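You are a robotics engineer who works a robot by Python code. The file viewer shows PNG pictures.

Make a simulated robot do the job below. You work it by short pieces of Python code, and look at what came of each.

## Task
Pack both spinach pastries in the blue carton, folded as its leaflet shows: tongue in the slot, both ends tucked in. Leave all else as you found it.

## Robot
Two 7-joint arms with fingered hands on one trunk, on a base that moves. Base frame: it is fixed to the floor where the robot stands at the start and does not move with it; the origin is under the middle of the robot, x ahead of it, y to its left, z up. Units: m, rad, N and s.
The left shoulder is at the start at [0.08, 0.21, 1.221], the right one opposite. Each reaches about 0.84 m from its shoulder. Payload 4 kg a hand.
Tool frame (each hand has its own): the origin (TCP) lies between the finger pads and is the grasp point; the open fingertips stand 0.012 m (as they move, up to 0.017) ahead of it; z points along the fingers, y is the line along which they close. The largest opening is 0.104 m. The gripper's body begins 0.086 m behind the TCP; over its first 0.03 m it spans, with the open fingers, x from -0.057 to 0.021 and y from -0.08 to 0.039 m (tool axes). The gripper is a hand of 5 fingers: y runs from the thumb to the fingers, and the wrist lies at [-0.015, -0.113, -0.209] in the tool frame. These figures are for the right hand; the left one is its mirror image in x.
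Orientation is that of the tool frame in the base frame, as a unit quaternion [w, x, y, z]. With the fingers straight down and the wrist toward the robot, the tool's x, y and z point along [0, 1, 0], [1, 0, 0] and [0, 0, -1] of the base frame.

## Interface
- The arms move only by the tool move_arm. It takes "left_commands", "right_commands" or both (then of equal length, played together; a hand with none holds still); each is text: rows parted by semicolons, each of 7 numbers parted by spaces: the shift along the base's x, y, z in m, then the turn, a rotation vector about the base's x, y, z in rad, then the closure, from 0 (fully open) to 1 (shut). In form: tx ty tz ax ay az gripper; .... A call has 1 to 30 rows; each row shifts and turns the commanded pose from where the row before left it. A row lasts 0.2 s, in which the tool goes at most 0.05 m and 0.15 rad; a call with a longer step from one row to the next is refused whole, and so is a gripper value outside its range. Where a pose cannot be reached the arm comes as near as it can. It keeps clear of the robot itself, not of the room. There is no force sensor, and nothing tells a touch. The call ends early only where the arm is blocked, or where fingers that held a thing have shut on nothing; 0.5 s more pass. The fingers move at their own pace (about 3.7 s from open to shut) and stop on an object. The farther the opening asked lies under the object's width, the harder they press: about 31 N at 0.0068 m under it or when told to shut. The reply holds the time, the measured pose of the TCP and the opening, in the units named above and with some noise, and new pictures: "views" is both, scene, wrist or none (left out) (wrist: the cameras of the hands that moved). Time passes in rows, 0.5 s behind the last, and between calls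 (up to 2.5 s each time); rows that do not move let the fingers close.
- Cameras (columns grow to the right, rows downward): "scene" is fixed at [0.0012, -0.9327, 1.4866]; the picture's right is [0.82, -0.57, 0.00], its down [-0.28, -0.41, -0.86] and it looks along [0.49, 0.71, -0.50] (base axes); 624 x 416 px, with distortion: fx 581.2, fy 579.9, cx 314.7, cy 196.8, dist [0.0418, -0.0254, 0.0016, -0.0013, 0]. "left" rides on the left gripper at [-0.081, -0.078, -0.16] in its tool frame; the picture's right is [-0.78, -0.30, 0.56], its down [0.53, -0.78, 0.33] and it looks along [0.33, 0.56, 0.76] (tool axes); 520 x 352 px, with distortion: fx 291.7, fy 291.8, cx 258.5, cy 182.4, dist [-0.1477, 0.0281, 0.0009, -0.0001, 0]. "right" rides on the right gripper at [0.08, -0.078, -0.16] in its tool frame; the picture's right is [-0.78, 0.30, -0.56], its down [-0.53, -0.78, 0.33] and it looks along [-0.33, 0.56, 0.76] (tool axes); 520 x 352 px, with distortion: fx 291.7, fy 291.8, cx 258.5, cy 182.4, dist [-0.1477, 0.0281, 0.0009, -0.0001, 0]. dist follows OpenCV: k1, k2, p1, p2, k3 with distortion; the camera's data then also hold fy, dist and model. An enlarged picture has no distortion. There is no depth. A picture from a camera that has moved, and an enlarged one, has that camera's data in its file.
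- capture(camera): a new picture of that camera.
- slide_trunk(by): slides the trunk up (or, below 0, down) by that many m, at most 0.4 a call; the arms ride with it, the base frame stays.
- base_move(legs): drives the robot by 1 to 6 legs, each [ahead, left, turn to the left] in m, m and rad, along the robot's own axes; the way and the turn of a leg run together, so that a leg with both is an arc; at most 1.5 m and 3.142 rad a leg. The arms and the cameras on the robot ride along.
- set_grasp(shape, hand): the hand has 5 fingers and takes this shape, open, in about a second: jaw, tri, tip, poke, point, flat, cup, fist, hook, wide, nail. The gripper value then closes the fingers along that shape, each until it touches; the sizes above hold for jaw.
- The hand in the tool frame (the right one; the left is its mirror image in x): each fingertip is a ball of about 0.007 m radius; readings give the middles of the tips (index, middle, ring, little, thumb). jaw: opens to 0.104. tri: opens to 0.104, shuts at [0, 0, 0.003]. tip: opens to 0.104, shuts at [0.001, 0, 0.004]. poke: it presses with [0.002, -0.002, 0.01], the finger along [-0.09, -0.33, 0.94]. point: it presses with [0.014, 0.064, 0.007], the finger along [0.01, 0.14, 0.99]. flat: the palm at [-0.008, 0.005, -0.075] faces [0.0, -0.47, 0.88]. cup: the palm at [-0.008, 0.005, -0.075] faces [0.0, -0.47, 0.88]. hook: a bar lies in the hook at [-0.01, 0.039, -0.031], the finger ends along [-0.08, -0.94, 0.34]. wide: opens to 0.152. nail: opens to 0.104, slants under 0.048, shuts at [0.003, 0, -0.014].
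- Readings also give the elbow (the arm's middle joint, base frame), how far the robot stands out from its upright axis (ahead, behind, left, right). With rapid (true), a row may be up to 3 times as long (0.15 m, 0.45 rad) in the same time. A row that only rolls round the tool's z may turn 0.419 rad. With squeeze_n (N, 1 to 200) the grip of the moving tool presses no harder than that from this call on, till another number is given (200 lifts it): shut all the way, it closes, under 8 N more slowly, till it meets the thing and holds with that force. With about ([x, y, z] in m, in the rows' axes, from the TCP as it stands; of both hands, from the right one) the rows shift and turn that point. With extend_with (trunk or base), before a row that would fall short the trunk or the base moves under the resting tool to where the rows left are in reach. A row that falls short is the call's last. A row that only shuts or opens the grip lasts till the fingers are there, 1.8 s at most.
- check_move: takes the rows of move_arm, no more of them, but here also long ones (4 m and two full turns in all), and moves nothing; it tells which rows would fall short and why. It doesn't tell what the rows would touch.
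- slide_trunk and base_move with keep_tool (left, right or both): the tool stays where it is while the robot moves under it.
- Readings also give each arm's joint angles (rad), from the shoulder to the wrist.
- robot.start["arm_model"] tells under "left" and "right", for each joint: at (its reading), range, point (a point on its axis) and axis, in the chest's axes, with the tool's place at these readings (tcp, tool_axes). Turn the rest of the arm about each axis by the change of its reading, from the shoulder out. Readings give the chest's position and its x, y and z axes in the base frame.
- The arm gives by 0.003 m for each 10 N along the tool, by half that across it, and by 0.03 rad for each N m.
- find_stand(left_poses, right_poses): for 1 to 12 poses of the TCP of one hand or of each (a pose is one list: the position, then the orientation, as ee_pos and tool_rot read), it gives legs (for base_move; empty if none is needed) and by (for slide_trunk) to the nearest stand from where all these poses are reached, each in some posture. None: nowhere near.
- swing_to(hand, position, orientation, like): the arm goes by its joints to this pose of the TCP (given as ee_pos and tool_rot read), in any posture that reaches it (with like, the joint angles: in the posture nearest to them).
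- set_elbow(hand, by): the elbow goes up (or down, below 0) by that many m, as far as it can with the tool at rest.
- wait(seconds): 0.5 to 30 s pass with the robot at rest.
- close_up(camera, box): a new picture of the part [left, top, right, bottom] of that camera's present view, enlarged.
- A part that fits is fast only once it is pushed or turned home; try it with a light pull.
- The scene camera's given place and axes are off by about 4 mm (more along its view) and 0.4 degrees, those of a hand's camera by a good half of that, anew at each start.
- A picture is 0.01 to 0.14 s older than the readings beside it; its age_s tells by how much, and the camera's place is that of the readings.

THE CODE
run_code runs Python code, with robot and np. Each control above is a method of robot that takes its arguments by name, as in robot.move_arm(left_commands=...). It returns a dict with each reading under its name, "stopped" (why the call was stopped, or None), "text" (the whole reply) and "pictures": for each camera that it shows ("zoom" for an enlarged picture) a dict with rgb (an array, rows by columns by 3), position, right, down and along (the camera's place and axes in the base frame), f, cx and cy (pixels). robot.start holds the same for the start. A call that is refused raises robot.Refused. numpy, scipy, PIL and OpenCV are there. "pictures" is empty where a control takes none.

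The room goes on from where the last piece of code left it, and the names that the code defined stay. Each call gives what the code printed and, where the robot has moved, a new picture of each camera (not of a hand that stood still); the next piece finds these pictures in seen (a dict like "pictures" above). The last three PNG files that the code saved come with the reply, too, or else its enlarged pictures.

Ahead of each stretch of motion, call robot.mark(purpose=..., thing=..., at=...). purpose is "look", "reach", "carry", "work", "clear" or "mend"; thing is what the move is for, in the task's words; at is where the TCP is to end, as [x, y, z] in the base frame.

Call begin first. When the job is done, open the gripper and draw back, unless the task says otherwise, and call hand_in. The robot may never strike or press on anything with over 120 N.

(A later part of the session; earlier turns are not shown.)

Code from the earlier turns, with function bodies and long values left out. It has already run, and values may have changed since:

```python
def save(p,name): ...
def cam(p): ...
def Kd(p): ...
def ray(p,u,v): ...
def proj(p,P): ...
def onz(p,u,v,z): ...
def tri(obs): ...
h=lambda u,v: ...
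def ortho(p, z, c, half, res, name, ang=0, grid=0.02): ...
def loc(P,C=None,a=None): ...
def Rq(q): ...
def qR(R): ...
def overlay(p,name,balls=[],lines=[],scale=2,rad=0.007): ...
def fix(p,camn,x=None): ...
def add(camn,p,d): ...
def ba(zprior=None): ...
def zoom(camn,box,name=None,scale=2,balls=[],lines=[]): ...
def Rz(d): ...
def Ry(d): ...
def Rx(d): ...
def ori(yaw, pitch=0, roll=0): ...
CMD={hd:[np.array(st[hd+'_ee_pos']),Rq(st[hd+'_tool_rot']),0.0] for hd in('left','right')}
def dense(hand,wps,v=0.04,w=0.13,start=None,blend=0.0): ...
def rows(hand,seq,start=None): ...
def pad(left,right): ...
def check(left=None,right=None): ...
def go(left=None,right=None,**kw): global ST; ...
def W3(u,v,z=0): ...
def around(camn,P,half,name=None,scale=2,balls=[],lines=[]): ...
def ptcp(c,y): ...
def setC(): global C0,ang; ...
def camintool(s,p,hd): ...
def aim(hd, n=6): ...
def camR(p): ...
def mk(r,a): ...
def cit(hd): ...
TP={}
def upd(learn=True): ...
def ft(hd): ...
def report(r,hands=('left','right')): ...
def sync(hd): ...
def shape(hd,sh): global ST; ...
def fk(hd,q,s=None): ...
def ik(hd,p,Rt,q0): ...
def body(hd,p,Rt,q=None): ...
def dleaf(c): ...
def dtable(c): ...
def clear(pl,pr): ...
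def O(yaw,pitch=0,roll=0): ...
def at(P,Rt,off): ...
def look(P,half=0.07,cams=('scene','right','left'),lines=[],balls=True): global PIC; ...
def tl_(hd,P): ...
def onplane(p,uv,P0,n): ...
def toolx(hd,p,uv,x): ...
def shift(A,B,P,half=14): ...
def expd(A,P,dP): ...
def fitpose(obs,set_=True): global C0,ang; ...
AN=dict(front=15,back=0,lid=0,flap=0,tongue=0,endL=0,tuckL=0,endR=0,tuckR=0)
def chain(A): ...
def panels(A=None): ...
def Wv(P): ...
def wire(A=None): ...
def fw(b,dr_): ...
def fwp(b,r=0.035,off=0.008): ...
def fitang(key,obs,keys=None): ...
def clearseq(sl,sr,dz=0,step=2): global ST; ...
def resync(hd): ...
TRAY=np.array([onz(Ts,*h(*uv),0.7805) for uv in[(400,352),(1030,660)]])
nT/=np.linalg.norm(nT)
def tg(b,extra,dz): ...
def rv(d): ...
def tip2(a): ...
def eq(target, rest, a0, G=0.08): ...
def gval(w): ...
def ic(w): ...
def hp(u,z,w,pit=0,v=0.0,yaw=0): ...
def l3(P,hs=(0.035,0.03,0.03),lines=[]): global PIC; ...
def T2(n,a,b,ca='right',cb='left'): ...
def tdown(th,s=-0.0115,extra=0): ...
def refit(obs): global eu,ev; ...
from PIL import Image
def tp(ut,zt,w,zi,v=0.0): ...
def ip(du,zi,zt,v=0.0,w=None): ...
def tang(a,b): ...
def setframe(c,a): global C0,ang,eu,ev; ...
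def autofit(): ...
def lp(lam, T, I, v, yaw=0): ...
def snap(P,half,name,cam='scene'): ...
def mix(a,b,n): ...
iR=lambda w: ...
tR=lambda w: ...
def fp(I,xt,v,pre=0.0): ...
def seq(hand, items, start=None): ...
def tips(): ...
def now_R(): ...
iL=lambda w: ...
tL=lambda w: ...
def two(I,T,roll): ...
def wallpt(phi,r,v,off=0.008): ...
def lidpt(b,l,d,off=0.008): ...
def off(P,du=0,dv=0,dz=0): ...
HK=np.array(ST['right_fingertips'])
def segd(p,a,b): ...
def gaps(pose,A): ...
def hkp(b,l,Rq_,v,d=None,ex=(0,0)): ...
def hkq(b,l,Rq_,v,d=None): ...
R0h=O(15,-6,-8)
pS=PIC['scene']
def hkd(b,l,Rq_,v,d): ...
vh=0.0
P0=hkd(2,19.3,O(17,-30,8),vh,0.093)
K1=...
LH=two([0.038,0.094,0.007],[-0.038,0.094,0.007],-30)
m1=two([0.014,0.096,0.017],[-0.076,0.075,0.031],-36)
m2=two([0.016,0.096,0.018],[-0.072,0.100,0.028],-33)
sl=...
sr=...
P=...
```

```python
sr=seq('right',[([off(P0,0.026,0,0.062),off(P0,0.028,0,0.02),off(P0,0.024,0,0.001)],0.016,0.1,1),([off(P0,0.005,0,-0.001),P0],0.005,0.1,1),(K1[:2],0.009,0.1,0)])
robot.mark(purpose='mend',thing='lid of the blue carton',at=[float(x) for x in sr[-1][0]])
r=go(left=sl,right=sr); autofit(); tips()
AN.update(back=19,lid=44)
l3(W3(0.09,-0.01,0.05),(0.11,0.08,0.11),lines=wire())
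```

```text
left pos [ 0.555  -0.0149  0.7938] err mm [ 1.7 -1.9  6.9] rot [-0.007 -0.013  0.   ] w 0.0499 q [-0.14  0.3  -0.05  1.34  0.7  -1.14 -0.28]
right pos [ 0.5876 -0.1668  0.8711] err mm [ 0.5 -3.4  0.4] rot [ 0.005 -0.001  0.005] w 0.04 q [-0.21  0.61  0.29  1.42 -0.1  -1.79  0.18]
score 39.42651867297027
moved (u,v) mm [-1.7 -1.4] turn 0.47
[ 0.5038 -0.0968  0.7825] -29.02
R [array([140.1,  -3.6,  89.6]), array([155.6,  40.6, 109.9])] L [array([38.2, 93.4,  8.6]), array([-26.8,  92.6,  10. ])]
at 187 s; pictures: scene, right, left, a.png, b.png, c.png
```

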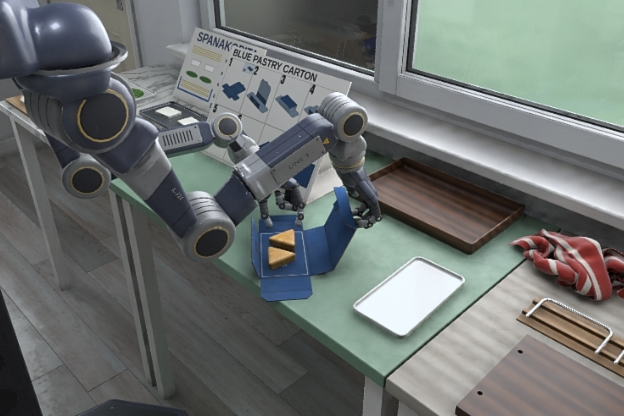

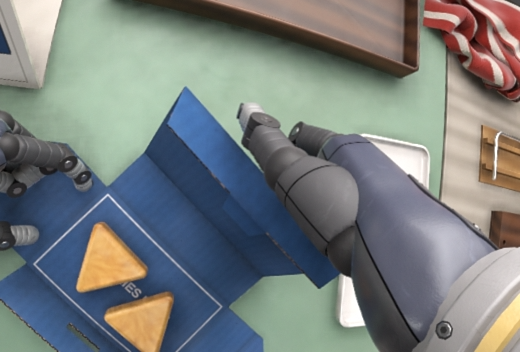

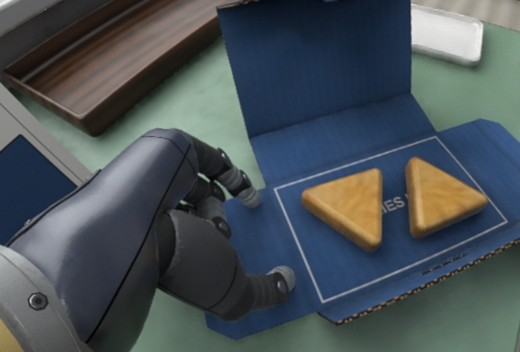

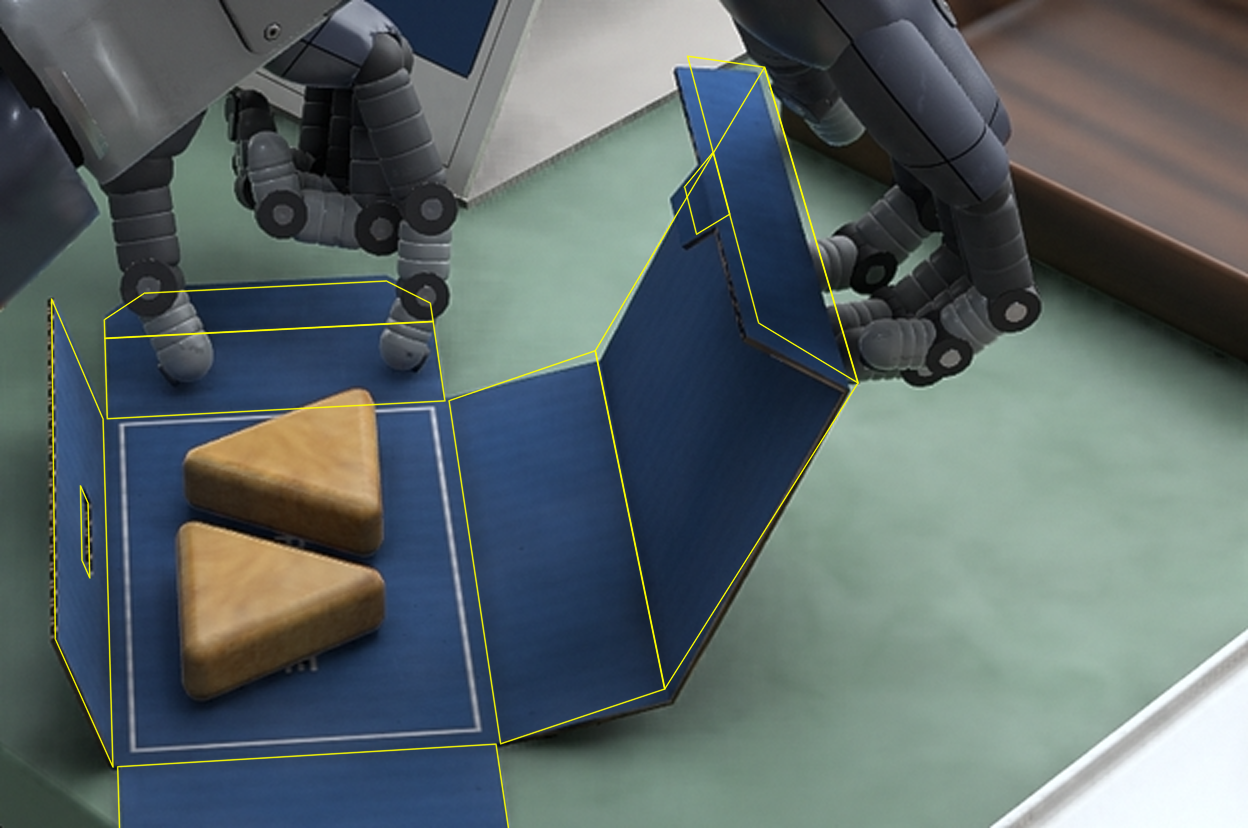

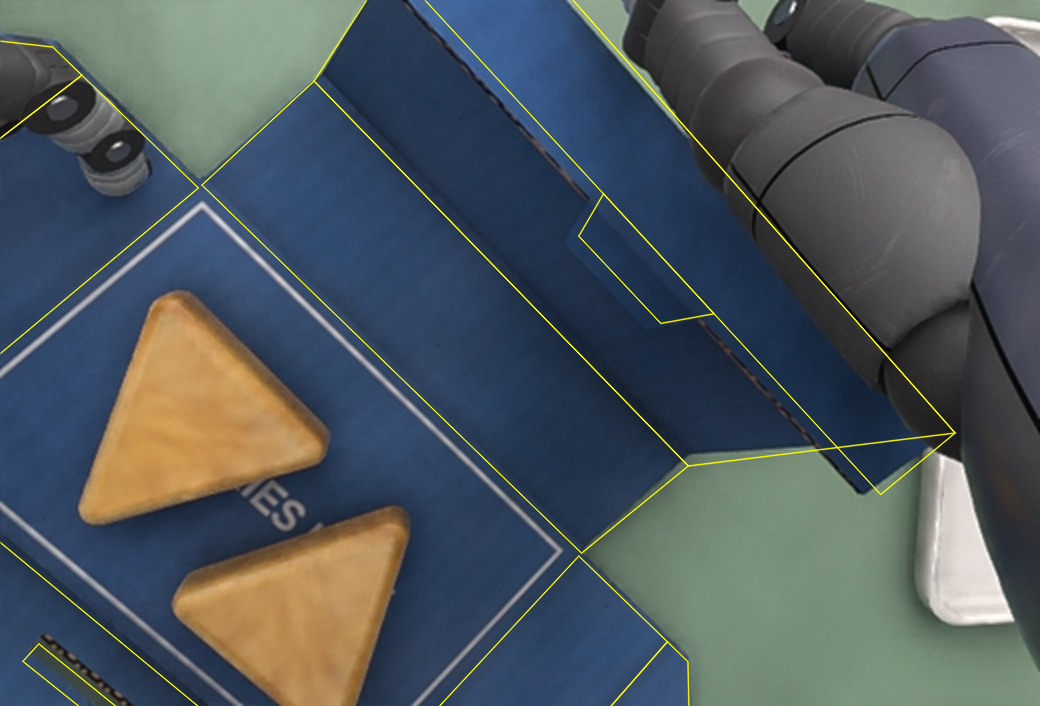

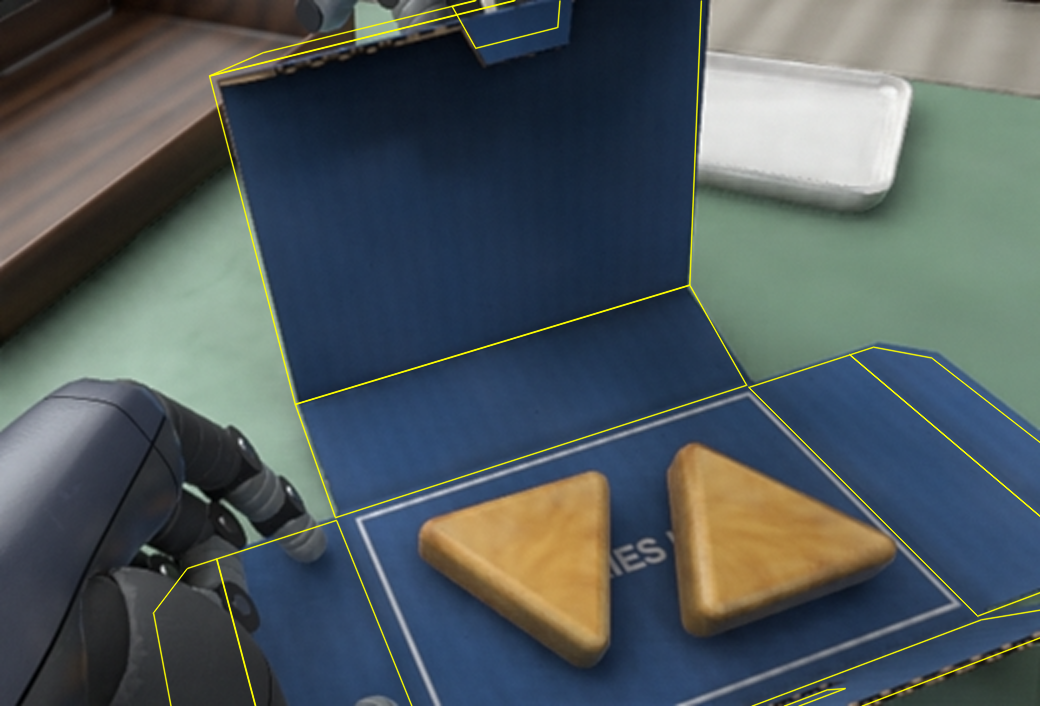

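```python
pS=PIC['scene']
fitang('lid',[(pS,(670,703),'back',2),(pS,(596,362),'back',1),(pS,(850,389),'lid',2),(pS,(759,68),'lid',1),(pS,(745,340),'flap',2),(pS,(676,69),'flap',1)],['back','lid','flap'])
fitang('tongue',[(pS,(684,247),'tongue',2),(PIC['left'],(485,66),'tongue',1),(PIC['left'],(568,44),'tongue',2)])
K2=[hkd(19,59,O(15,-20,5),vh,0.085),hkd(29,72,O(15,-10,4),vh,0.083),hkd(39,80,O(17,-2,4),vh,0.082)]
sr=seq('right',[(K2,0.010,0.1,0)])
clearseq(None,sr,step=3); check(right=sr)
robot.mark(purpose='work',thing='lid of the blue carton',at=[float(x) for x in sr[-1][0]])
r=go(right=sr); autofit(); tips()
AN.update(back=39,lid=80)
l3(W3(0.03,-0.01,0.06),(0.11,0.08,0.11),lines=wire())
```

```text
{'back': 14.4, 'lid': 50.4, 'flap': 95.2} [-0.5 -1.1  0.6 -0.6 -0.1  0.1 -0.6  1.5  0.1 -0.4 -0.   0.4]
{'tongue': 54.0} [-1.2 -0.8 -1.   0.  -1.3  0.3]
19 59 [ 0.   6.8  7.   6.3 10.3]
29 72 [-0.   4.2  6.   8.3 15.1]
39 80 [-0.   2.4  5.6 10.5 18.6]
 0 | [-0.1  0.3 -0.1  1.3  0.7 -1.1 -0.3] e0.000 leaf 0.047 tab 0.040 | [-0.2  0.6  0.3  1.5 -0.1 -1.8  0.2] e0.000 leaf 0.211 tab 0.141 | btw 0.124 0 0
 3 | [-0.1  0.3 -0.1  1.3  0.7 -1.1 -0.3] e0.000 leaf 0.047 tab 0.040 | [-0.3  0.4  0.2  1.7 -0.1 -1.7  0.3] e0.000 leaf 0.225 tab 0.151 | btw 0.085 0 0
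 6 | [-0.1  0.3 -0.1  1.3  0.7 -1.1 -0.3] e0.000 leaf 0.047 tab 0.040 | [-0.4  0.2  0.2  1.9 -0.2 -1.6  0.4] e0.000 leaf 0.231 tab 0.155 | btw 0.054 0 0
 8 | [-0.1  0.3 -0.1  1.3  0.7 -1.1 -0.3] e0.000 leaf 0.047 tab 0.040 | [-0.4  0.1  0.1  2.  -0.2 -1.5  0.5] e0.000 leaf 0.236 tab 0.153 | btw 0.043 0 0
9 rows: every row is in reach
right fingertips at the last pose, as now bent (base frame): [[0.546, -0.123, 0.887], [0.546, -0.141, 0.88], [0.537, -0.158, 0.883], [0.524, -0.175, 0.898], [0.571, -0.089, 0.915]]
right pos [ 0.5115 -0.1223  0.8709] err mm [-0.7 -0.6  0.4] rot [ 0.002 -0.003 -0.002] w 0.0397 q [-0.45  0.09  0.15  1.98 -0.25 -1.5   0.48]
score 32.49900523767617
moved (u,v) mm [-0.3 -0. ] turn -0.08
[ 0.5035 -0.0967  0.7825] -29.1
R [array([ 48.2,  -1.7, 104.3]), array([ 54.3,  40. , 131.9])] L [array([41.4, 95. ,  8.6]), array([-27.5,  93.8,   9.1])]
at 189 s; pictures: scene, right, left, a.png, b.png, c.png
```

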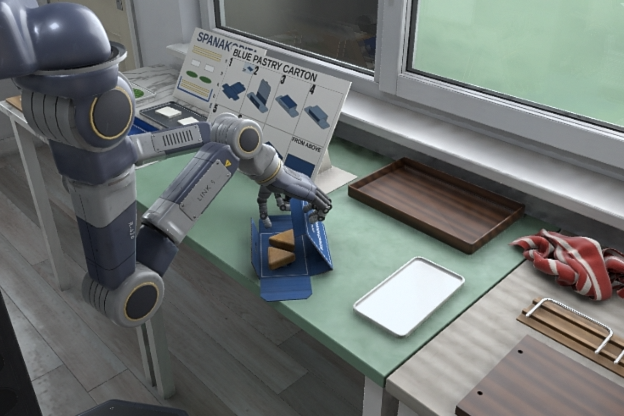

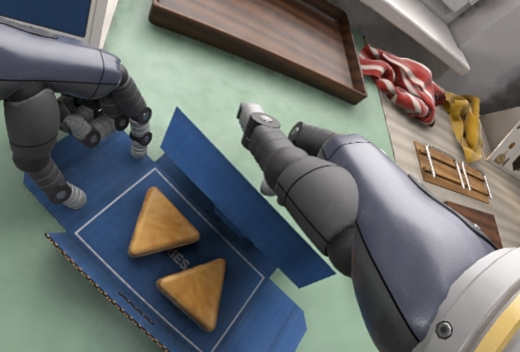

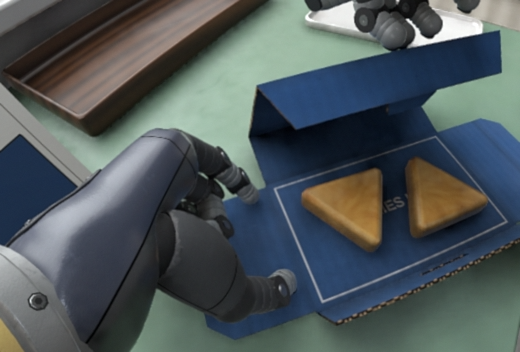

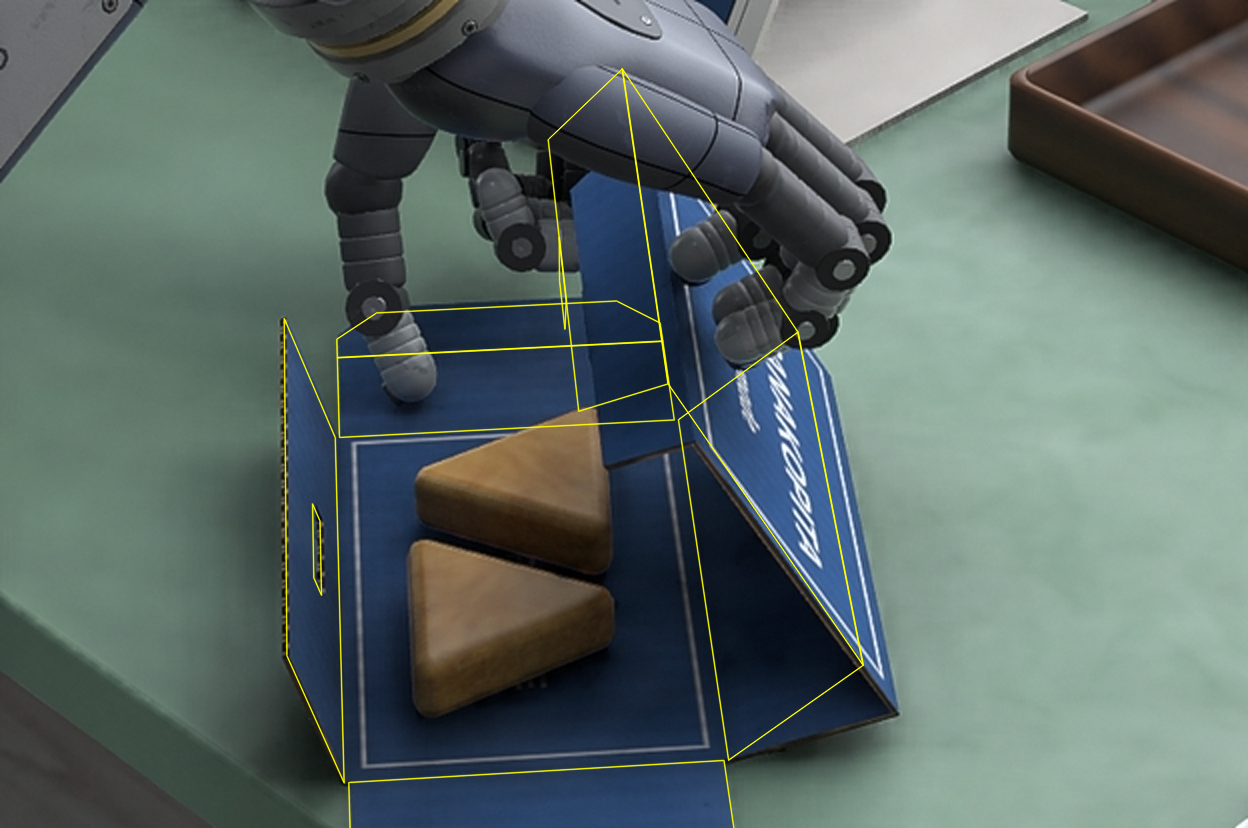

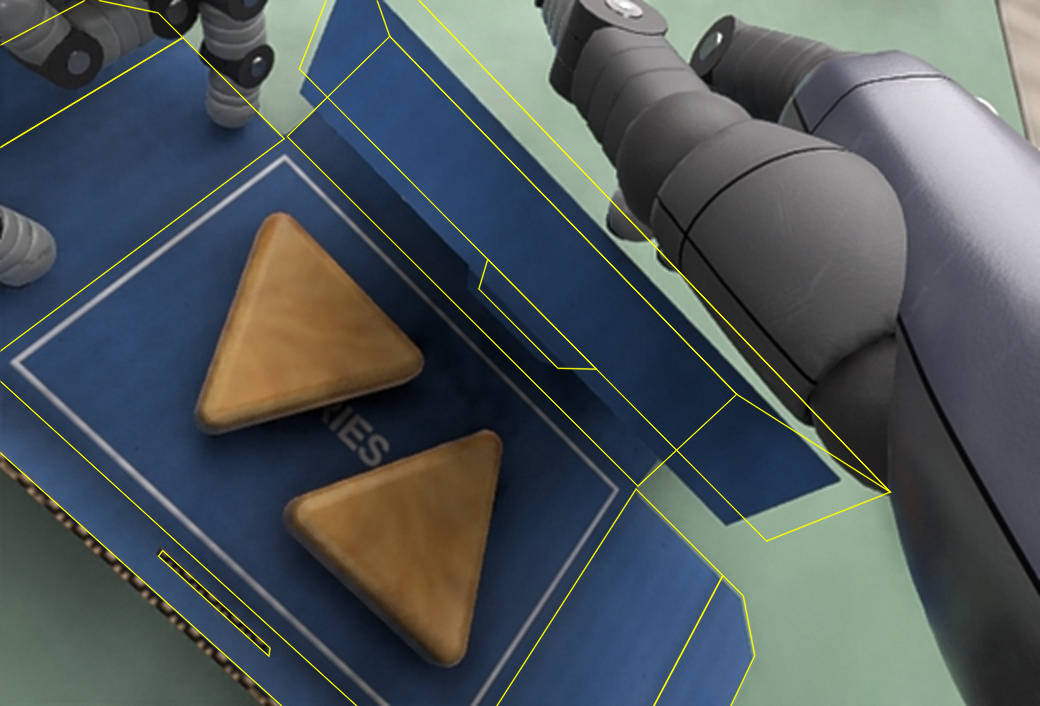

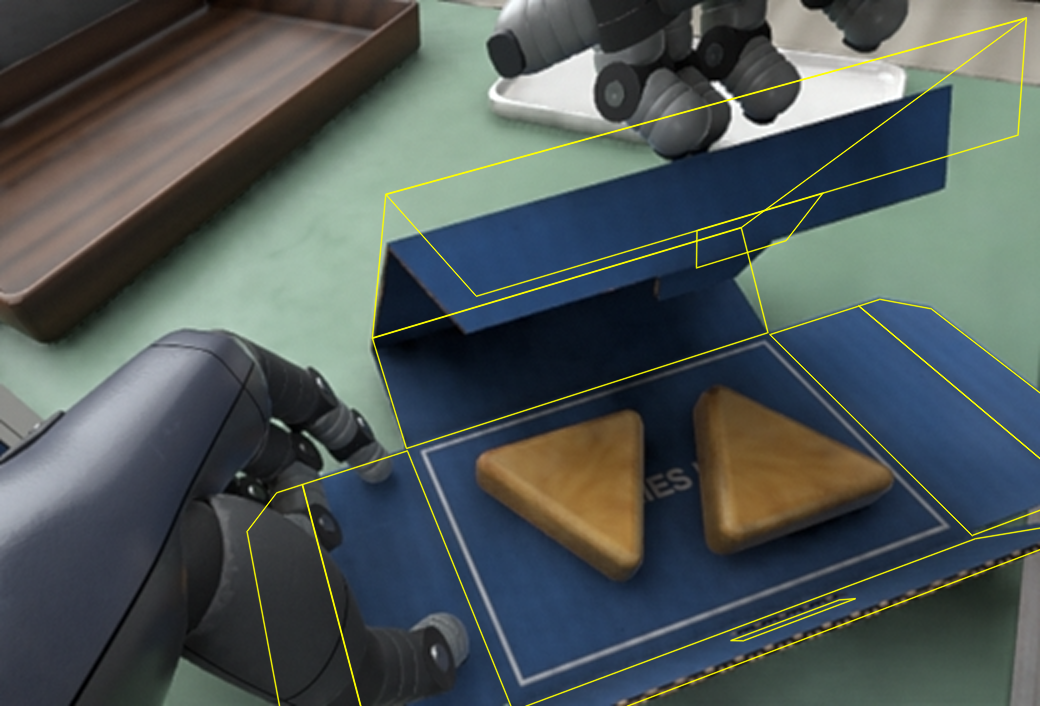

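```python
pS=PIC['scene']; pL=PIC['left']
fitang('lid',[(pS,(897,713),'back',2),(pS,(830,378),'back',1),(pS,(693,443),'lid',2),(pS,(606,468),'flap',2),(pL,(389,243),'lid',1),(pL,(466,333),'flap',1)],['back','lid','flap'])
cur=(TP['right'][0],TP['right'][1],0); print(gaps(cur,{}))
def lidxy(P):
    c=chain(AN); a=np.radians(AN['back']+AN['lid']); q=loc(P)[[0,2]]-c[1]; return (np.array([q@[np.cos(a),np.sin(a)],q@[np.sin(a),-np.cos(a)]])*1000).round(1)
print([lidxy(p) for p in ft('right')])
c=chain(AN); l3(W3(c[3,0],0,c[3,1]),(0.03,0.03,0.03),lines=wire())
for n in 'bc':
    im=np.array(Image.open(n+'.png')).astype(float)/255; Image.fromarray((np.clip(im*1.8,0,1)**0.7*255).astype('uint8')).save(n+'.png')
```

```text
{'back': 15.1, 'lid': 105.1, 'flap': 93.9} [-0.8  0.3 -1.2  0.   0.4 -0.4 -0.1 -0.1 -1.   0.7 -0.5  0.3]
[ 3.   5.1  8.3 13.9 29.3]
[array([103.4,   8.5]), array([92.4, 13.4]), array([95. , 14.9]), array([109.5,  20. ]), array([124.2,  27.7])]
at 189 s; pictures: a.png, b.png, c.png
```

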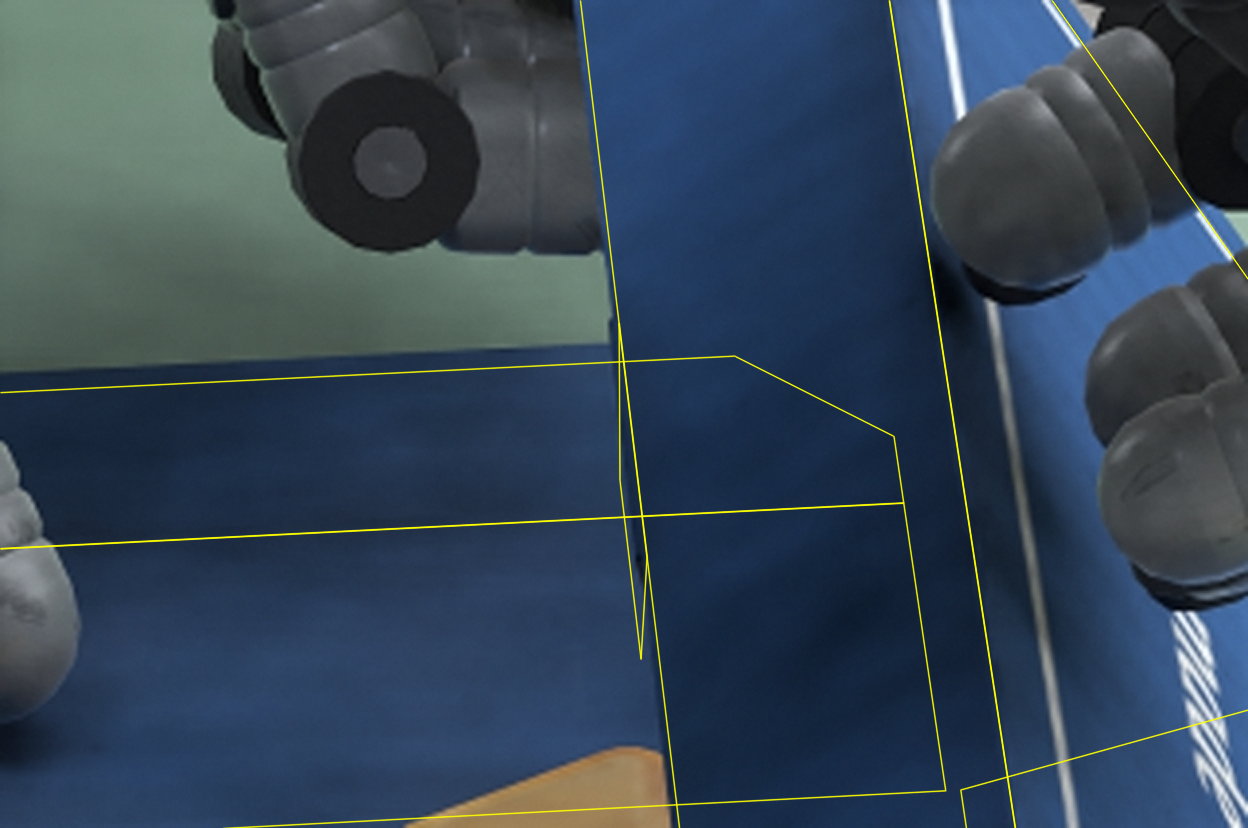

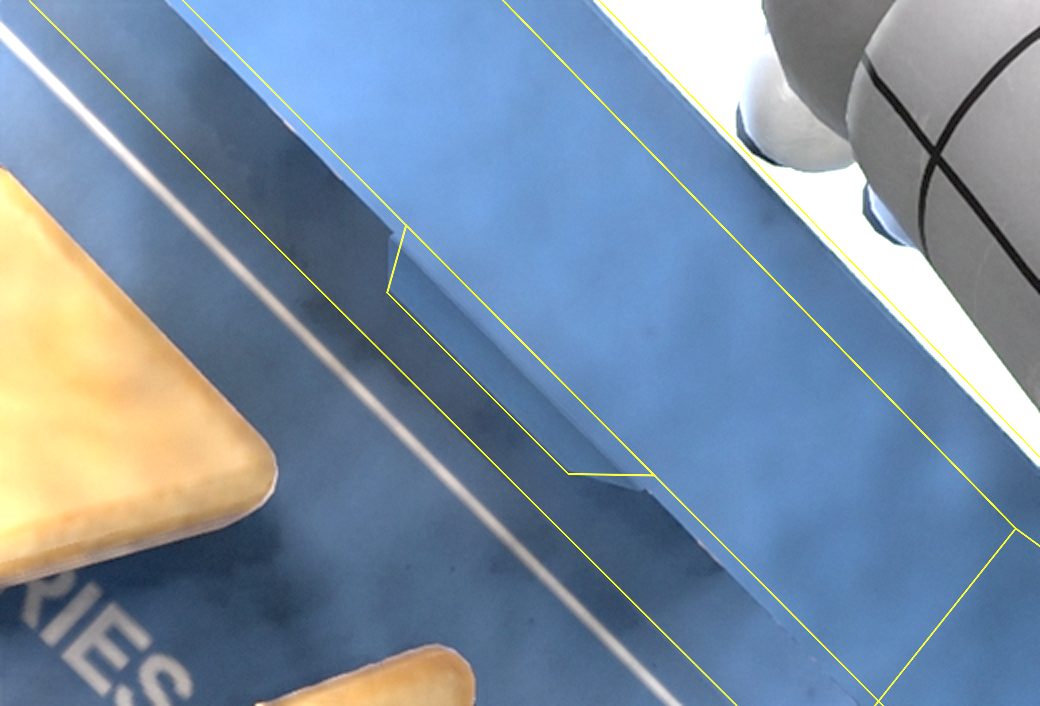

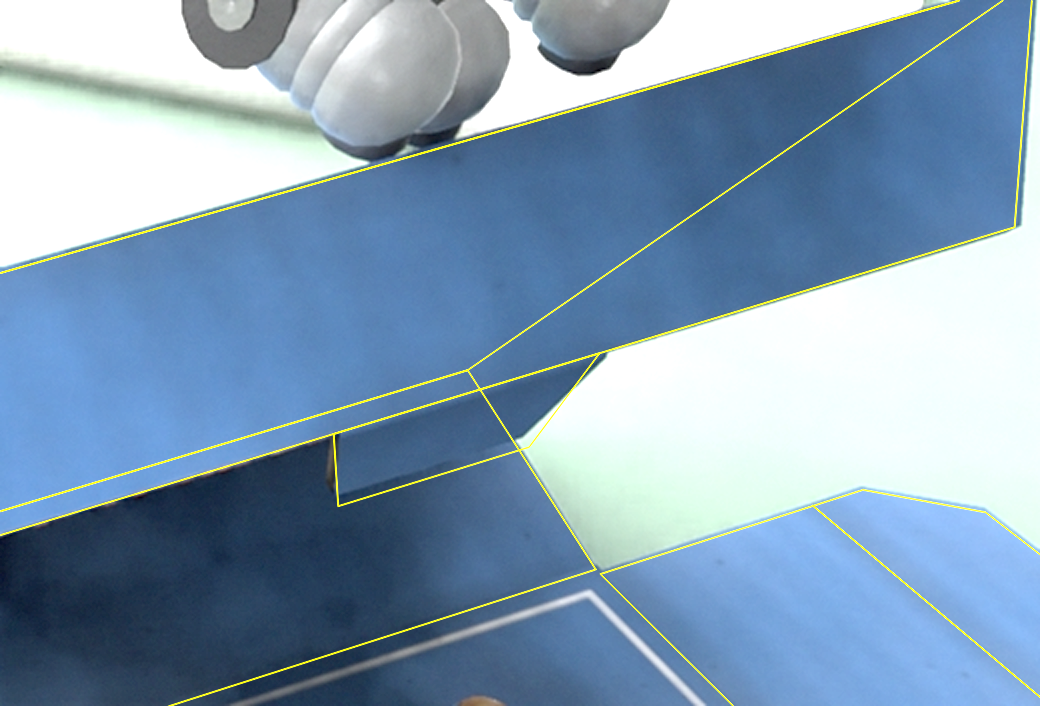

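```python
AN['tongue']=68
K3=[hkd(12,109,O(17,-3,4),0.0,0.095),hkd(7,112,O(17,-7,4),0.002,0.085),hkd(3,106,O(17,-15,4),0.007,0.068),hkd(2,97,O(17,-22,4),0.012,0.050),hkd(2,92,O(17,-25,4),0.015,0.040)]
sr=seq('right',[(K3,0.008,0.1,0)])
clearseq(None,sr,step=3); check(right=sr)
robot.mark(purpose='work',thing='back wall of the blue carton',at=[float(x) for x in sr[-1][0]])
r=go(right=sr); autofit(); tips()
AN.update(back=2,lid=92)
l3(W3(0.06,-0.01,0.05),(0.11,0,0.11),lines=wire())
```

```text
12 109 [ 0.   1.8  5.4 11.  23.6]
7 112 [ 0.   1.7  5.7 12.  19.9]
3 106 [-0.   2.6  6.9 13.1 17.5]
2 97 [ 0.   3.6  7.7 13.5 15.6]
2 92 [ 0.   4.   8.  13.3 14.6]
 0 | [-0.1  0.3 -0.1  1.3  0.7 -1.1 -0.3] e0.000 leaf 0.047 tab 0.040 | [-0.4  0.1  0.2  1.9 -0.2 -1.5  0.5] e0.000 leaf 0.233 tab 0.145 | btw 0.038 0 0
 3 | [-0.1  0.3 -0.1  1.3  0.7 -1.1 -0.3] e0.000 leaf 0.047 tab 0.040 | [-0.4  0.2  0.2  1.8 -0.2 -1.6  0.4] e0.000 leaf 0.215 tab 0.127 | btw 0.040 0 0
 6 | [-0.1  0.3 -0.1  1.3  0.7 -1.1 -0.3] e0.000 leaf 0.047 tab 0.040 | [-0.3  0.4  0.2  1.6 -0.1 -1.7  0.3] e0.000 leaf 0.199 tab 0.108 | btw 0.058 0 0
 8 | [-0.1  0.3 -0.1  1.3  0.7 -1.1 -0.3] e0.000 leaf 0.047 tab 0.040 | [-0.3  0.5  0.2  1.5 -0.1 -1.7  0.3] e0.000 leaf 0.184 tab 0.093 | btw 0.072 0 0
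9 rows: every row is in reach
right fingertips at the last pose, as now bent (base frame): [[0.595, -0.133, 0.827], [0.594, -0.151, 0.818], [0.586, -0.168, 0.823], [0.58, -0.187, 0.841], [0.629, -0.1, 0.846]]
right pos [ 0.5603 -0.1346  0.823 ] err mm [ 2.1 -2.3 -0.9] rot [ 0.001  0.001 -0.003] w 0.0399 q [-0.3   0.46  0.24  1.46 -0.1  -1.68  0.27]
score 37.66340510010183
moved (u,v) mm [-0.1 -0. ] turn 0.0
[ 0.5034 -0.0967  0.7825] -29.1
R [array([100.4,  12.5,  42.3]), array([112.9,  58.9,  61.6])] L [array([40. , 95.1,  7.2]), array([-27.7,  93.3,   8.9])]
at 192 s; pictures: scene, right, d.png, a.png, c.png
```

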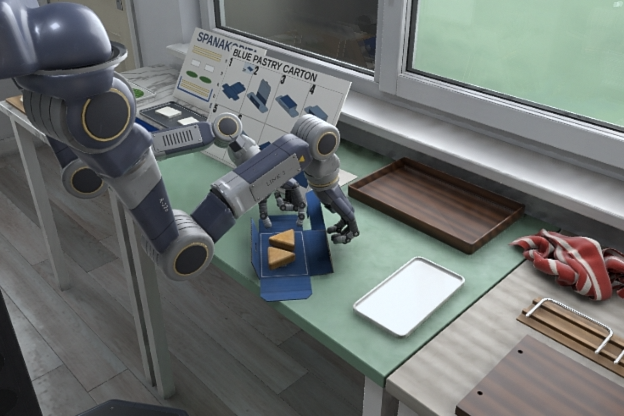

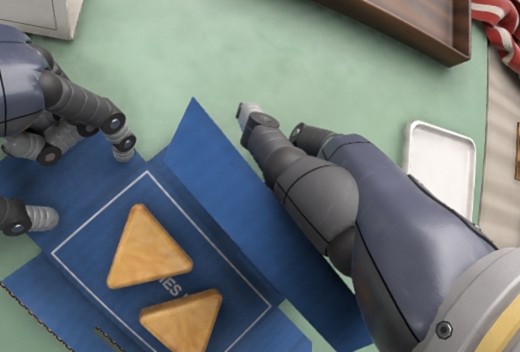

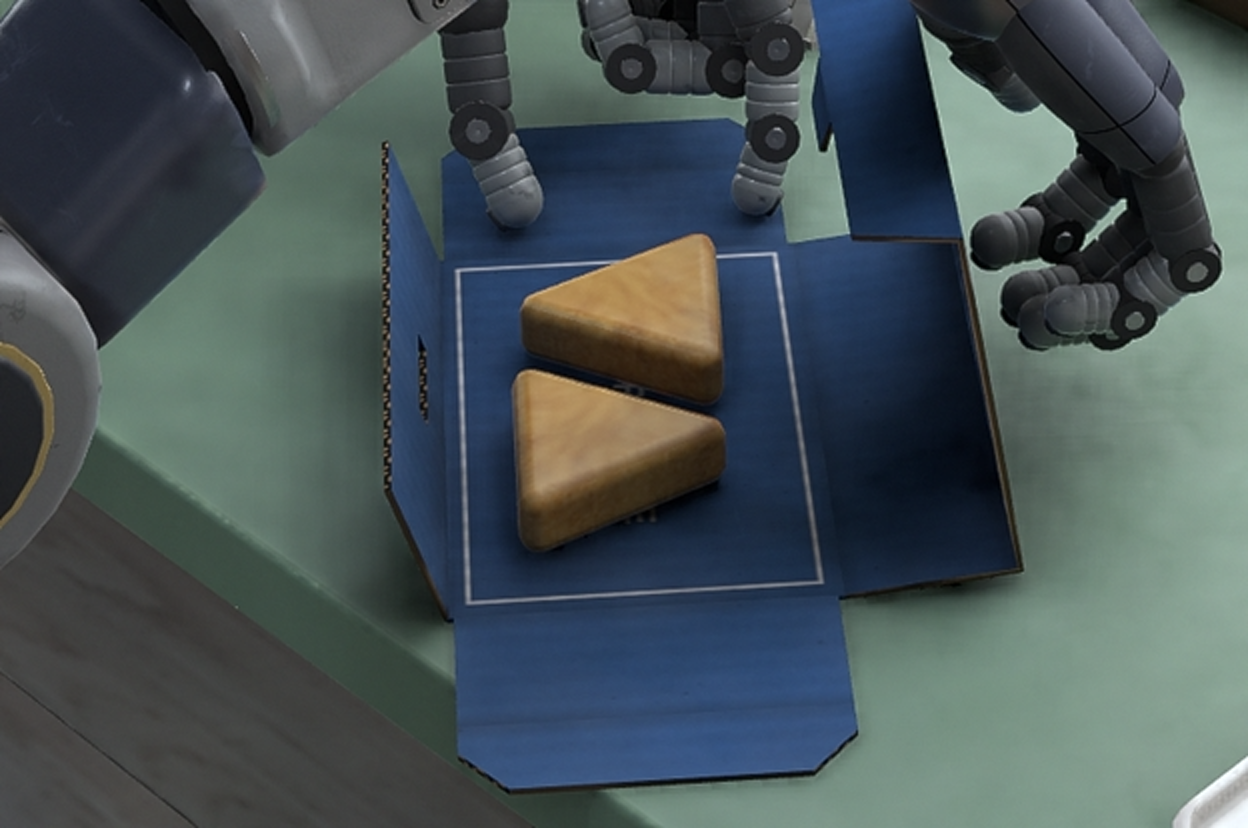

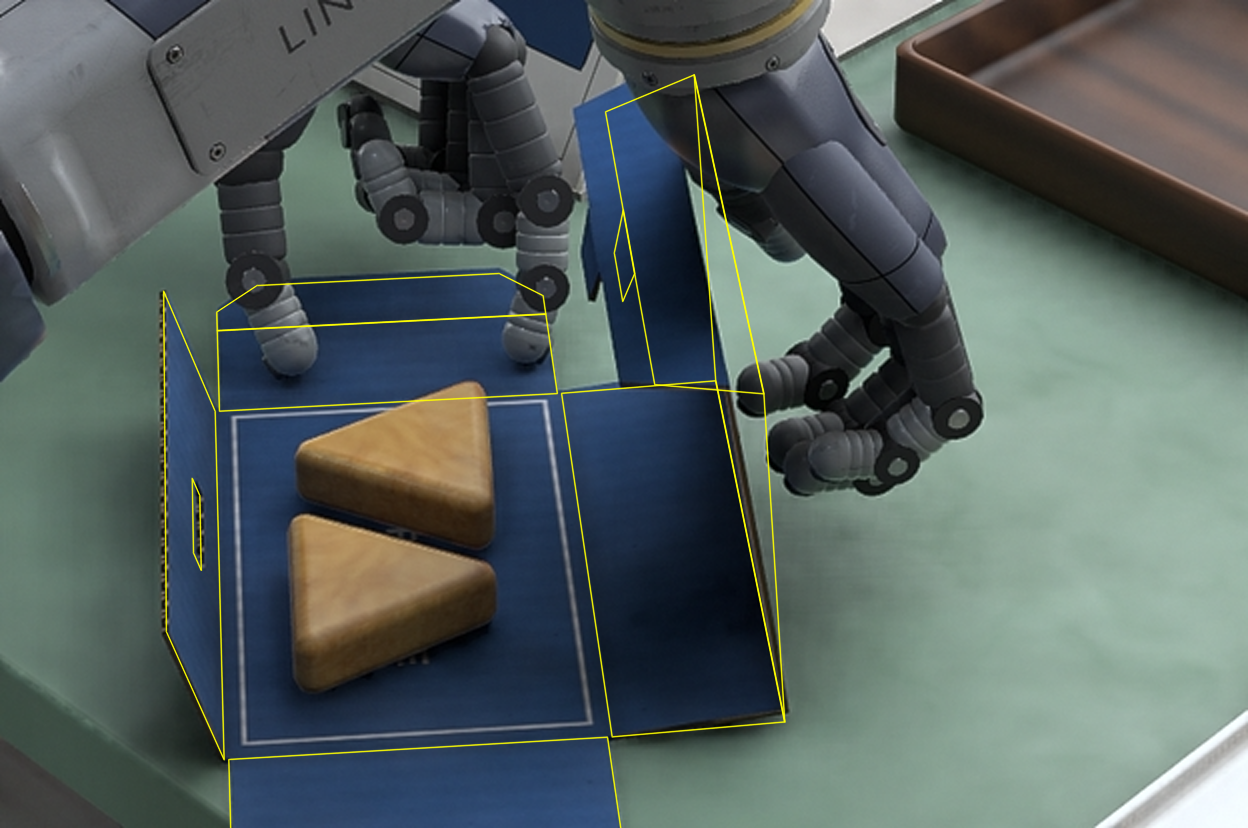

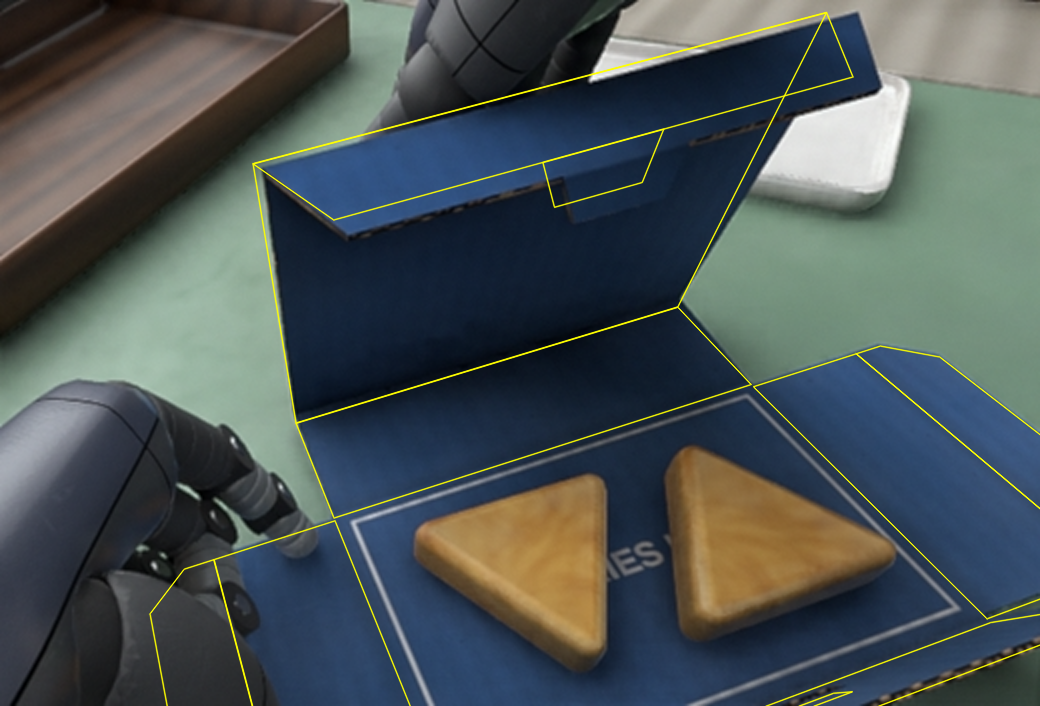

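```python
K4=[hkd(12,88,O(17,-28,4),0.015,0.040),hkd(26,88,O(19,-15,4),0.012,0.040),hkd(42,88,O(23,0,4),0.006,0.040)]
sr=seq('right',[(K4,0.006,0.08,0)])
clearseq(None,sr,step=3); check(right=sr)
robot.mark(purpose='work',thing='back wall of the blue carton',at=[float(x) for x in sr[-1][0]])
r=go(right=sr); autofit(); tips()
AN.update(back=42,lid=88)
l3(W3(0.04,-0.01,0.05),(0.11,0.11,0.11),lines=wire())
```

```text
12 88 [-0.   2.6  7.8 15.5 17.3]
26 88 [ 0.   2.2  7.6 15.6 18. ]
42 88 [-0.   1.7  7.1 15.4 19. ]
 0 | [-0.1  0.3 -0.1  1.3  0.7 -1.1 -0.3] e0.000 leaf 0.047 tab 0.040 | [-0.3  0.5  0.2  1.5 -0.1 -1.7  0.3] e0.000 leaf 0.184 tab 0.096 | btw 0.075 0 0
 3 | [-0.1  0.3 -0.1  1.3  0.7 -1.1 -0.3] e0.000 leaf 0.047 tab 0.040 | [-0.3  0.4  0.2  1.6 -0.1 -1.7  0.3] e0.000 leaf 0.196 tab 0.107 | btw 0.054 0 0
 6 | [-0.1  0.3 -0.1  1.3  0.7 -1.1 -0.3] e0.000 leaf 0.047 tab 0.040 | [-0.4  0.2  0.2  1.8 -0.1 -1.5  0.3] e0.000 leaf 0.207 tab 0.113 | btw 0.030 0 0
 8 | [-0.1  0.3 -0.1  1.3  0.7 -1.1 -0.3] e0.000 leaf 0.047 tab 0.040 | [-0.4  0.   0.2  1.9 -0.2 -1.3  0.4] e0.000 leaf 0.216 tab 0.114 | btw 0.030 0 0
9 rows: every row is in reach
right fingertips at the last pose, as now bent (base frame): [[0.559, -0.124, 0.849], [0.561, -0.142, 0.842], [0.553, -0.159, 0.845], [0.541, -0.177, 0.86], [0.578, -0.085, 0.878]]
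right pos [ 0.5249 -0.1277  0.8318] err mm [-0.7 -1.9  0.6] rot [ 0.    -0.001  0.004] w 0.0399 q [-0.4   0.03  0.16  1.88 -0.16 -1.28  0.36]
score 29.558826982103803
moved (u,v) mm [-0.5 -0.1] turn -0.16
[ 0.5029 -0.0965  0.7825] -29.26
R [array([61.8,  2.9, 66.8]), array([59.9, 45.7, 94.8])] L [array([40. , 95.2,  7.2]), array([-27.7,  93.2,   8.9])]
at 195 s; pictures: scene, right, a.png, b.png, c.png
```

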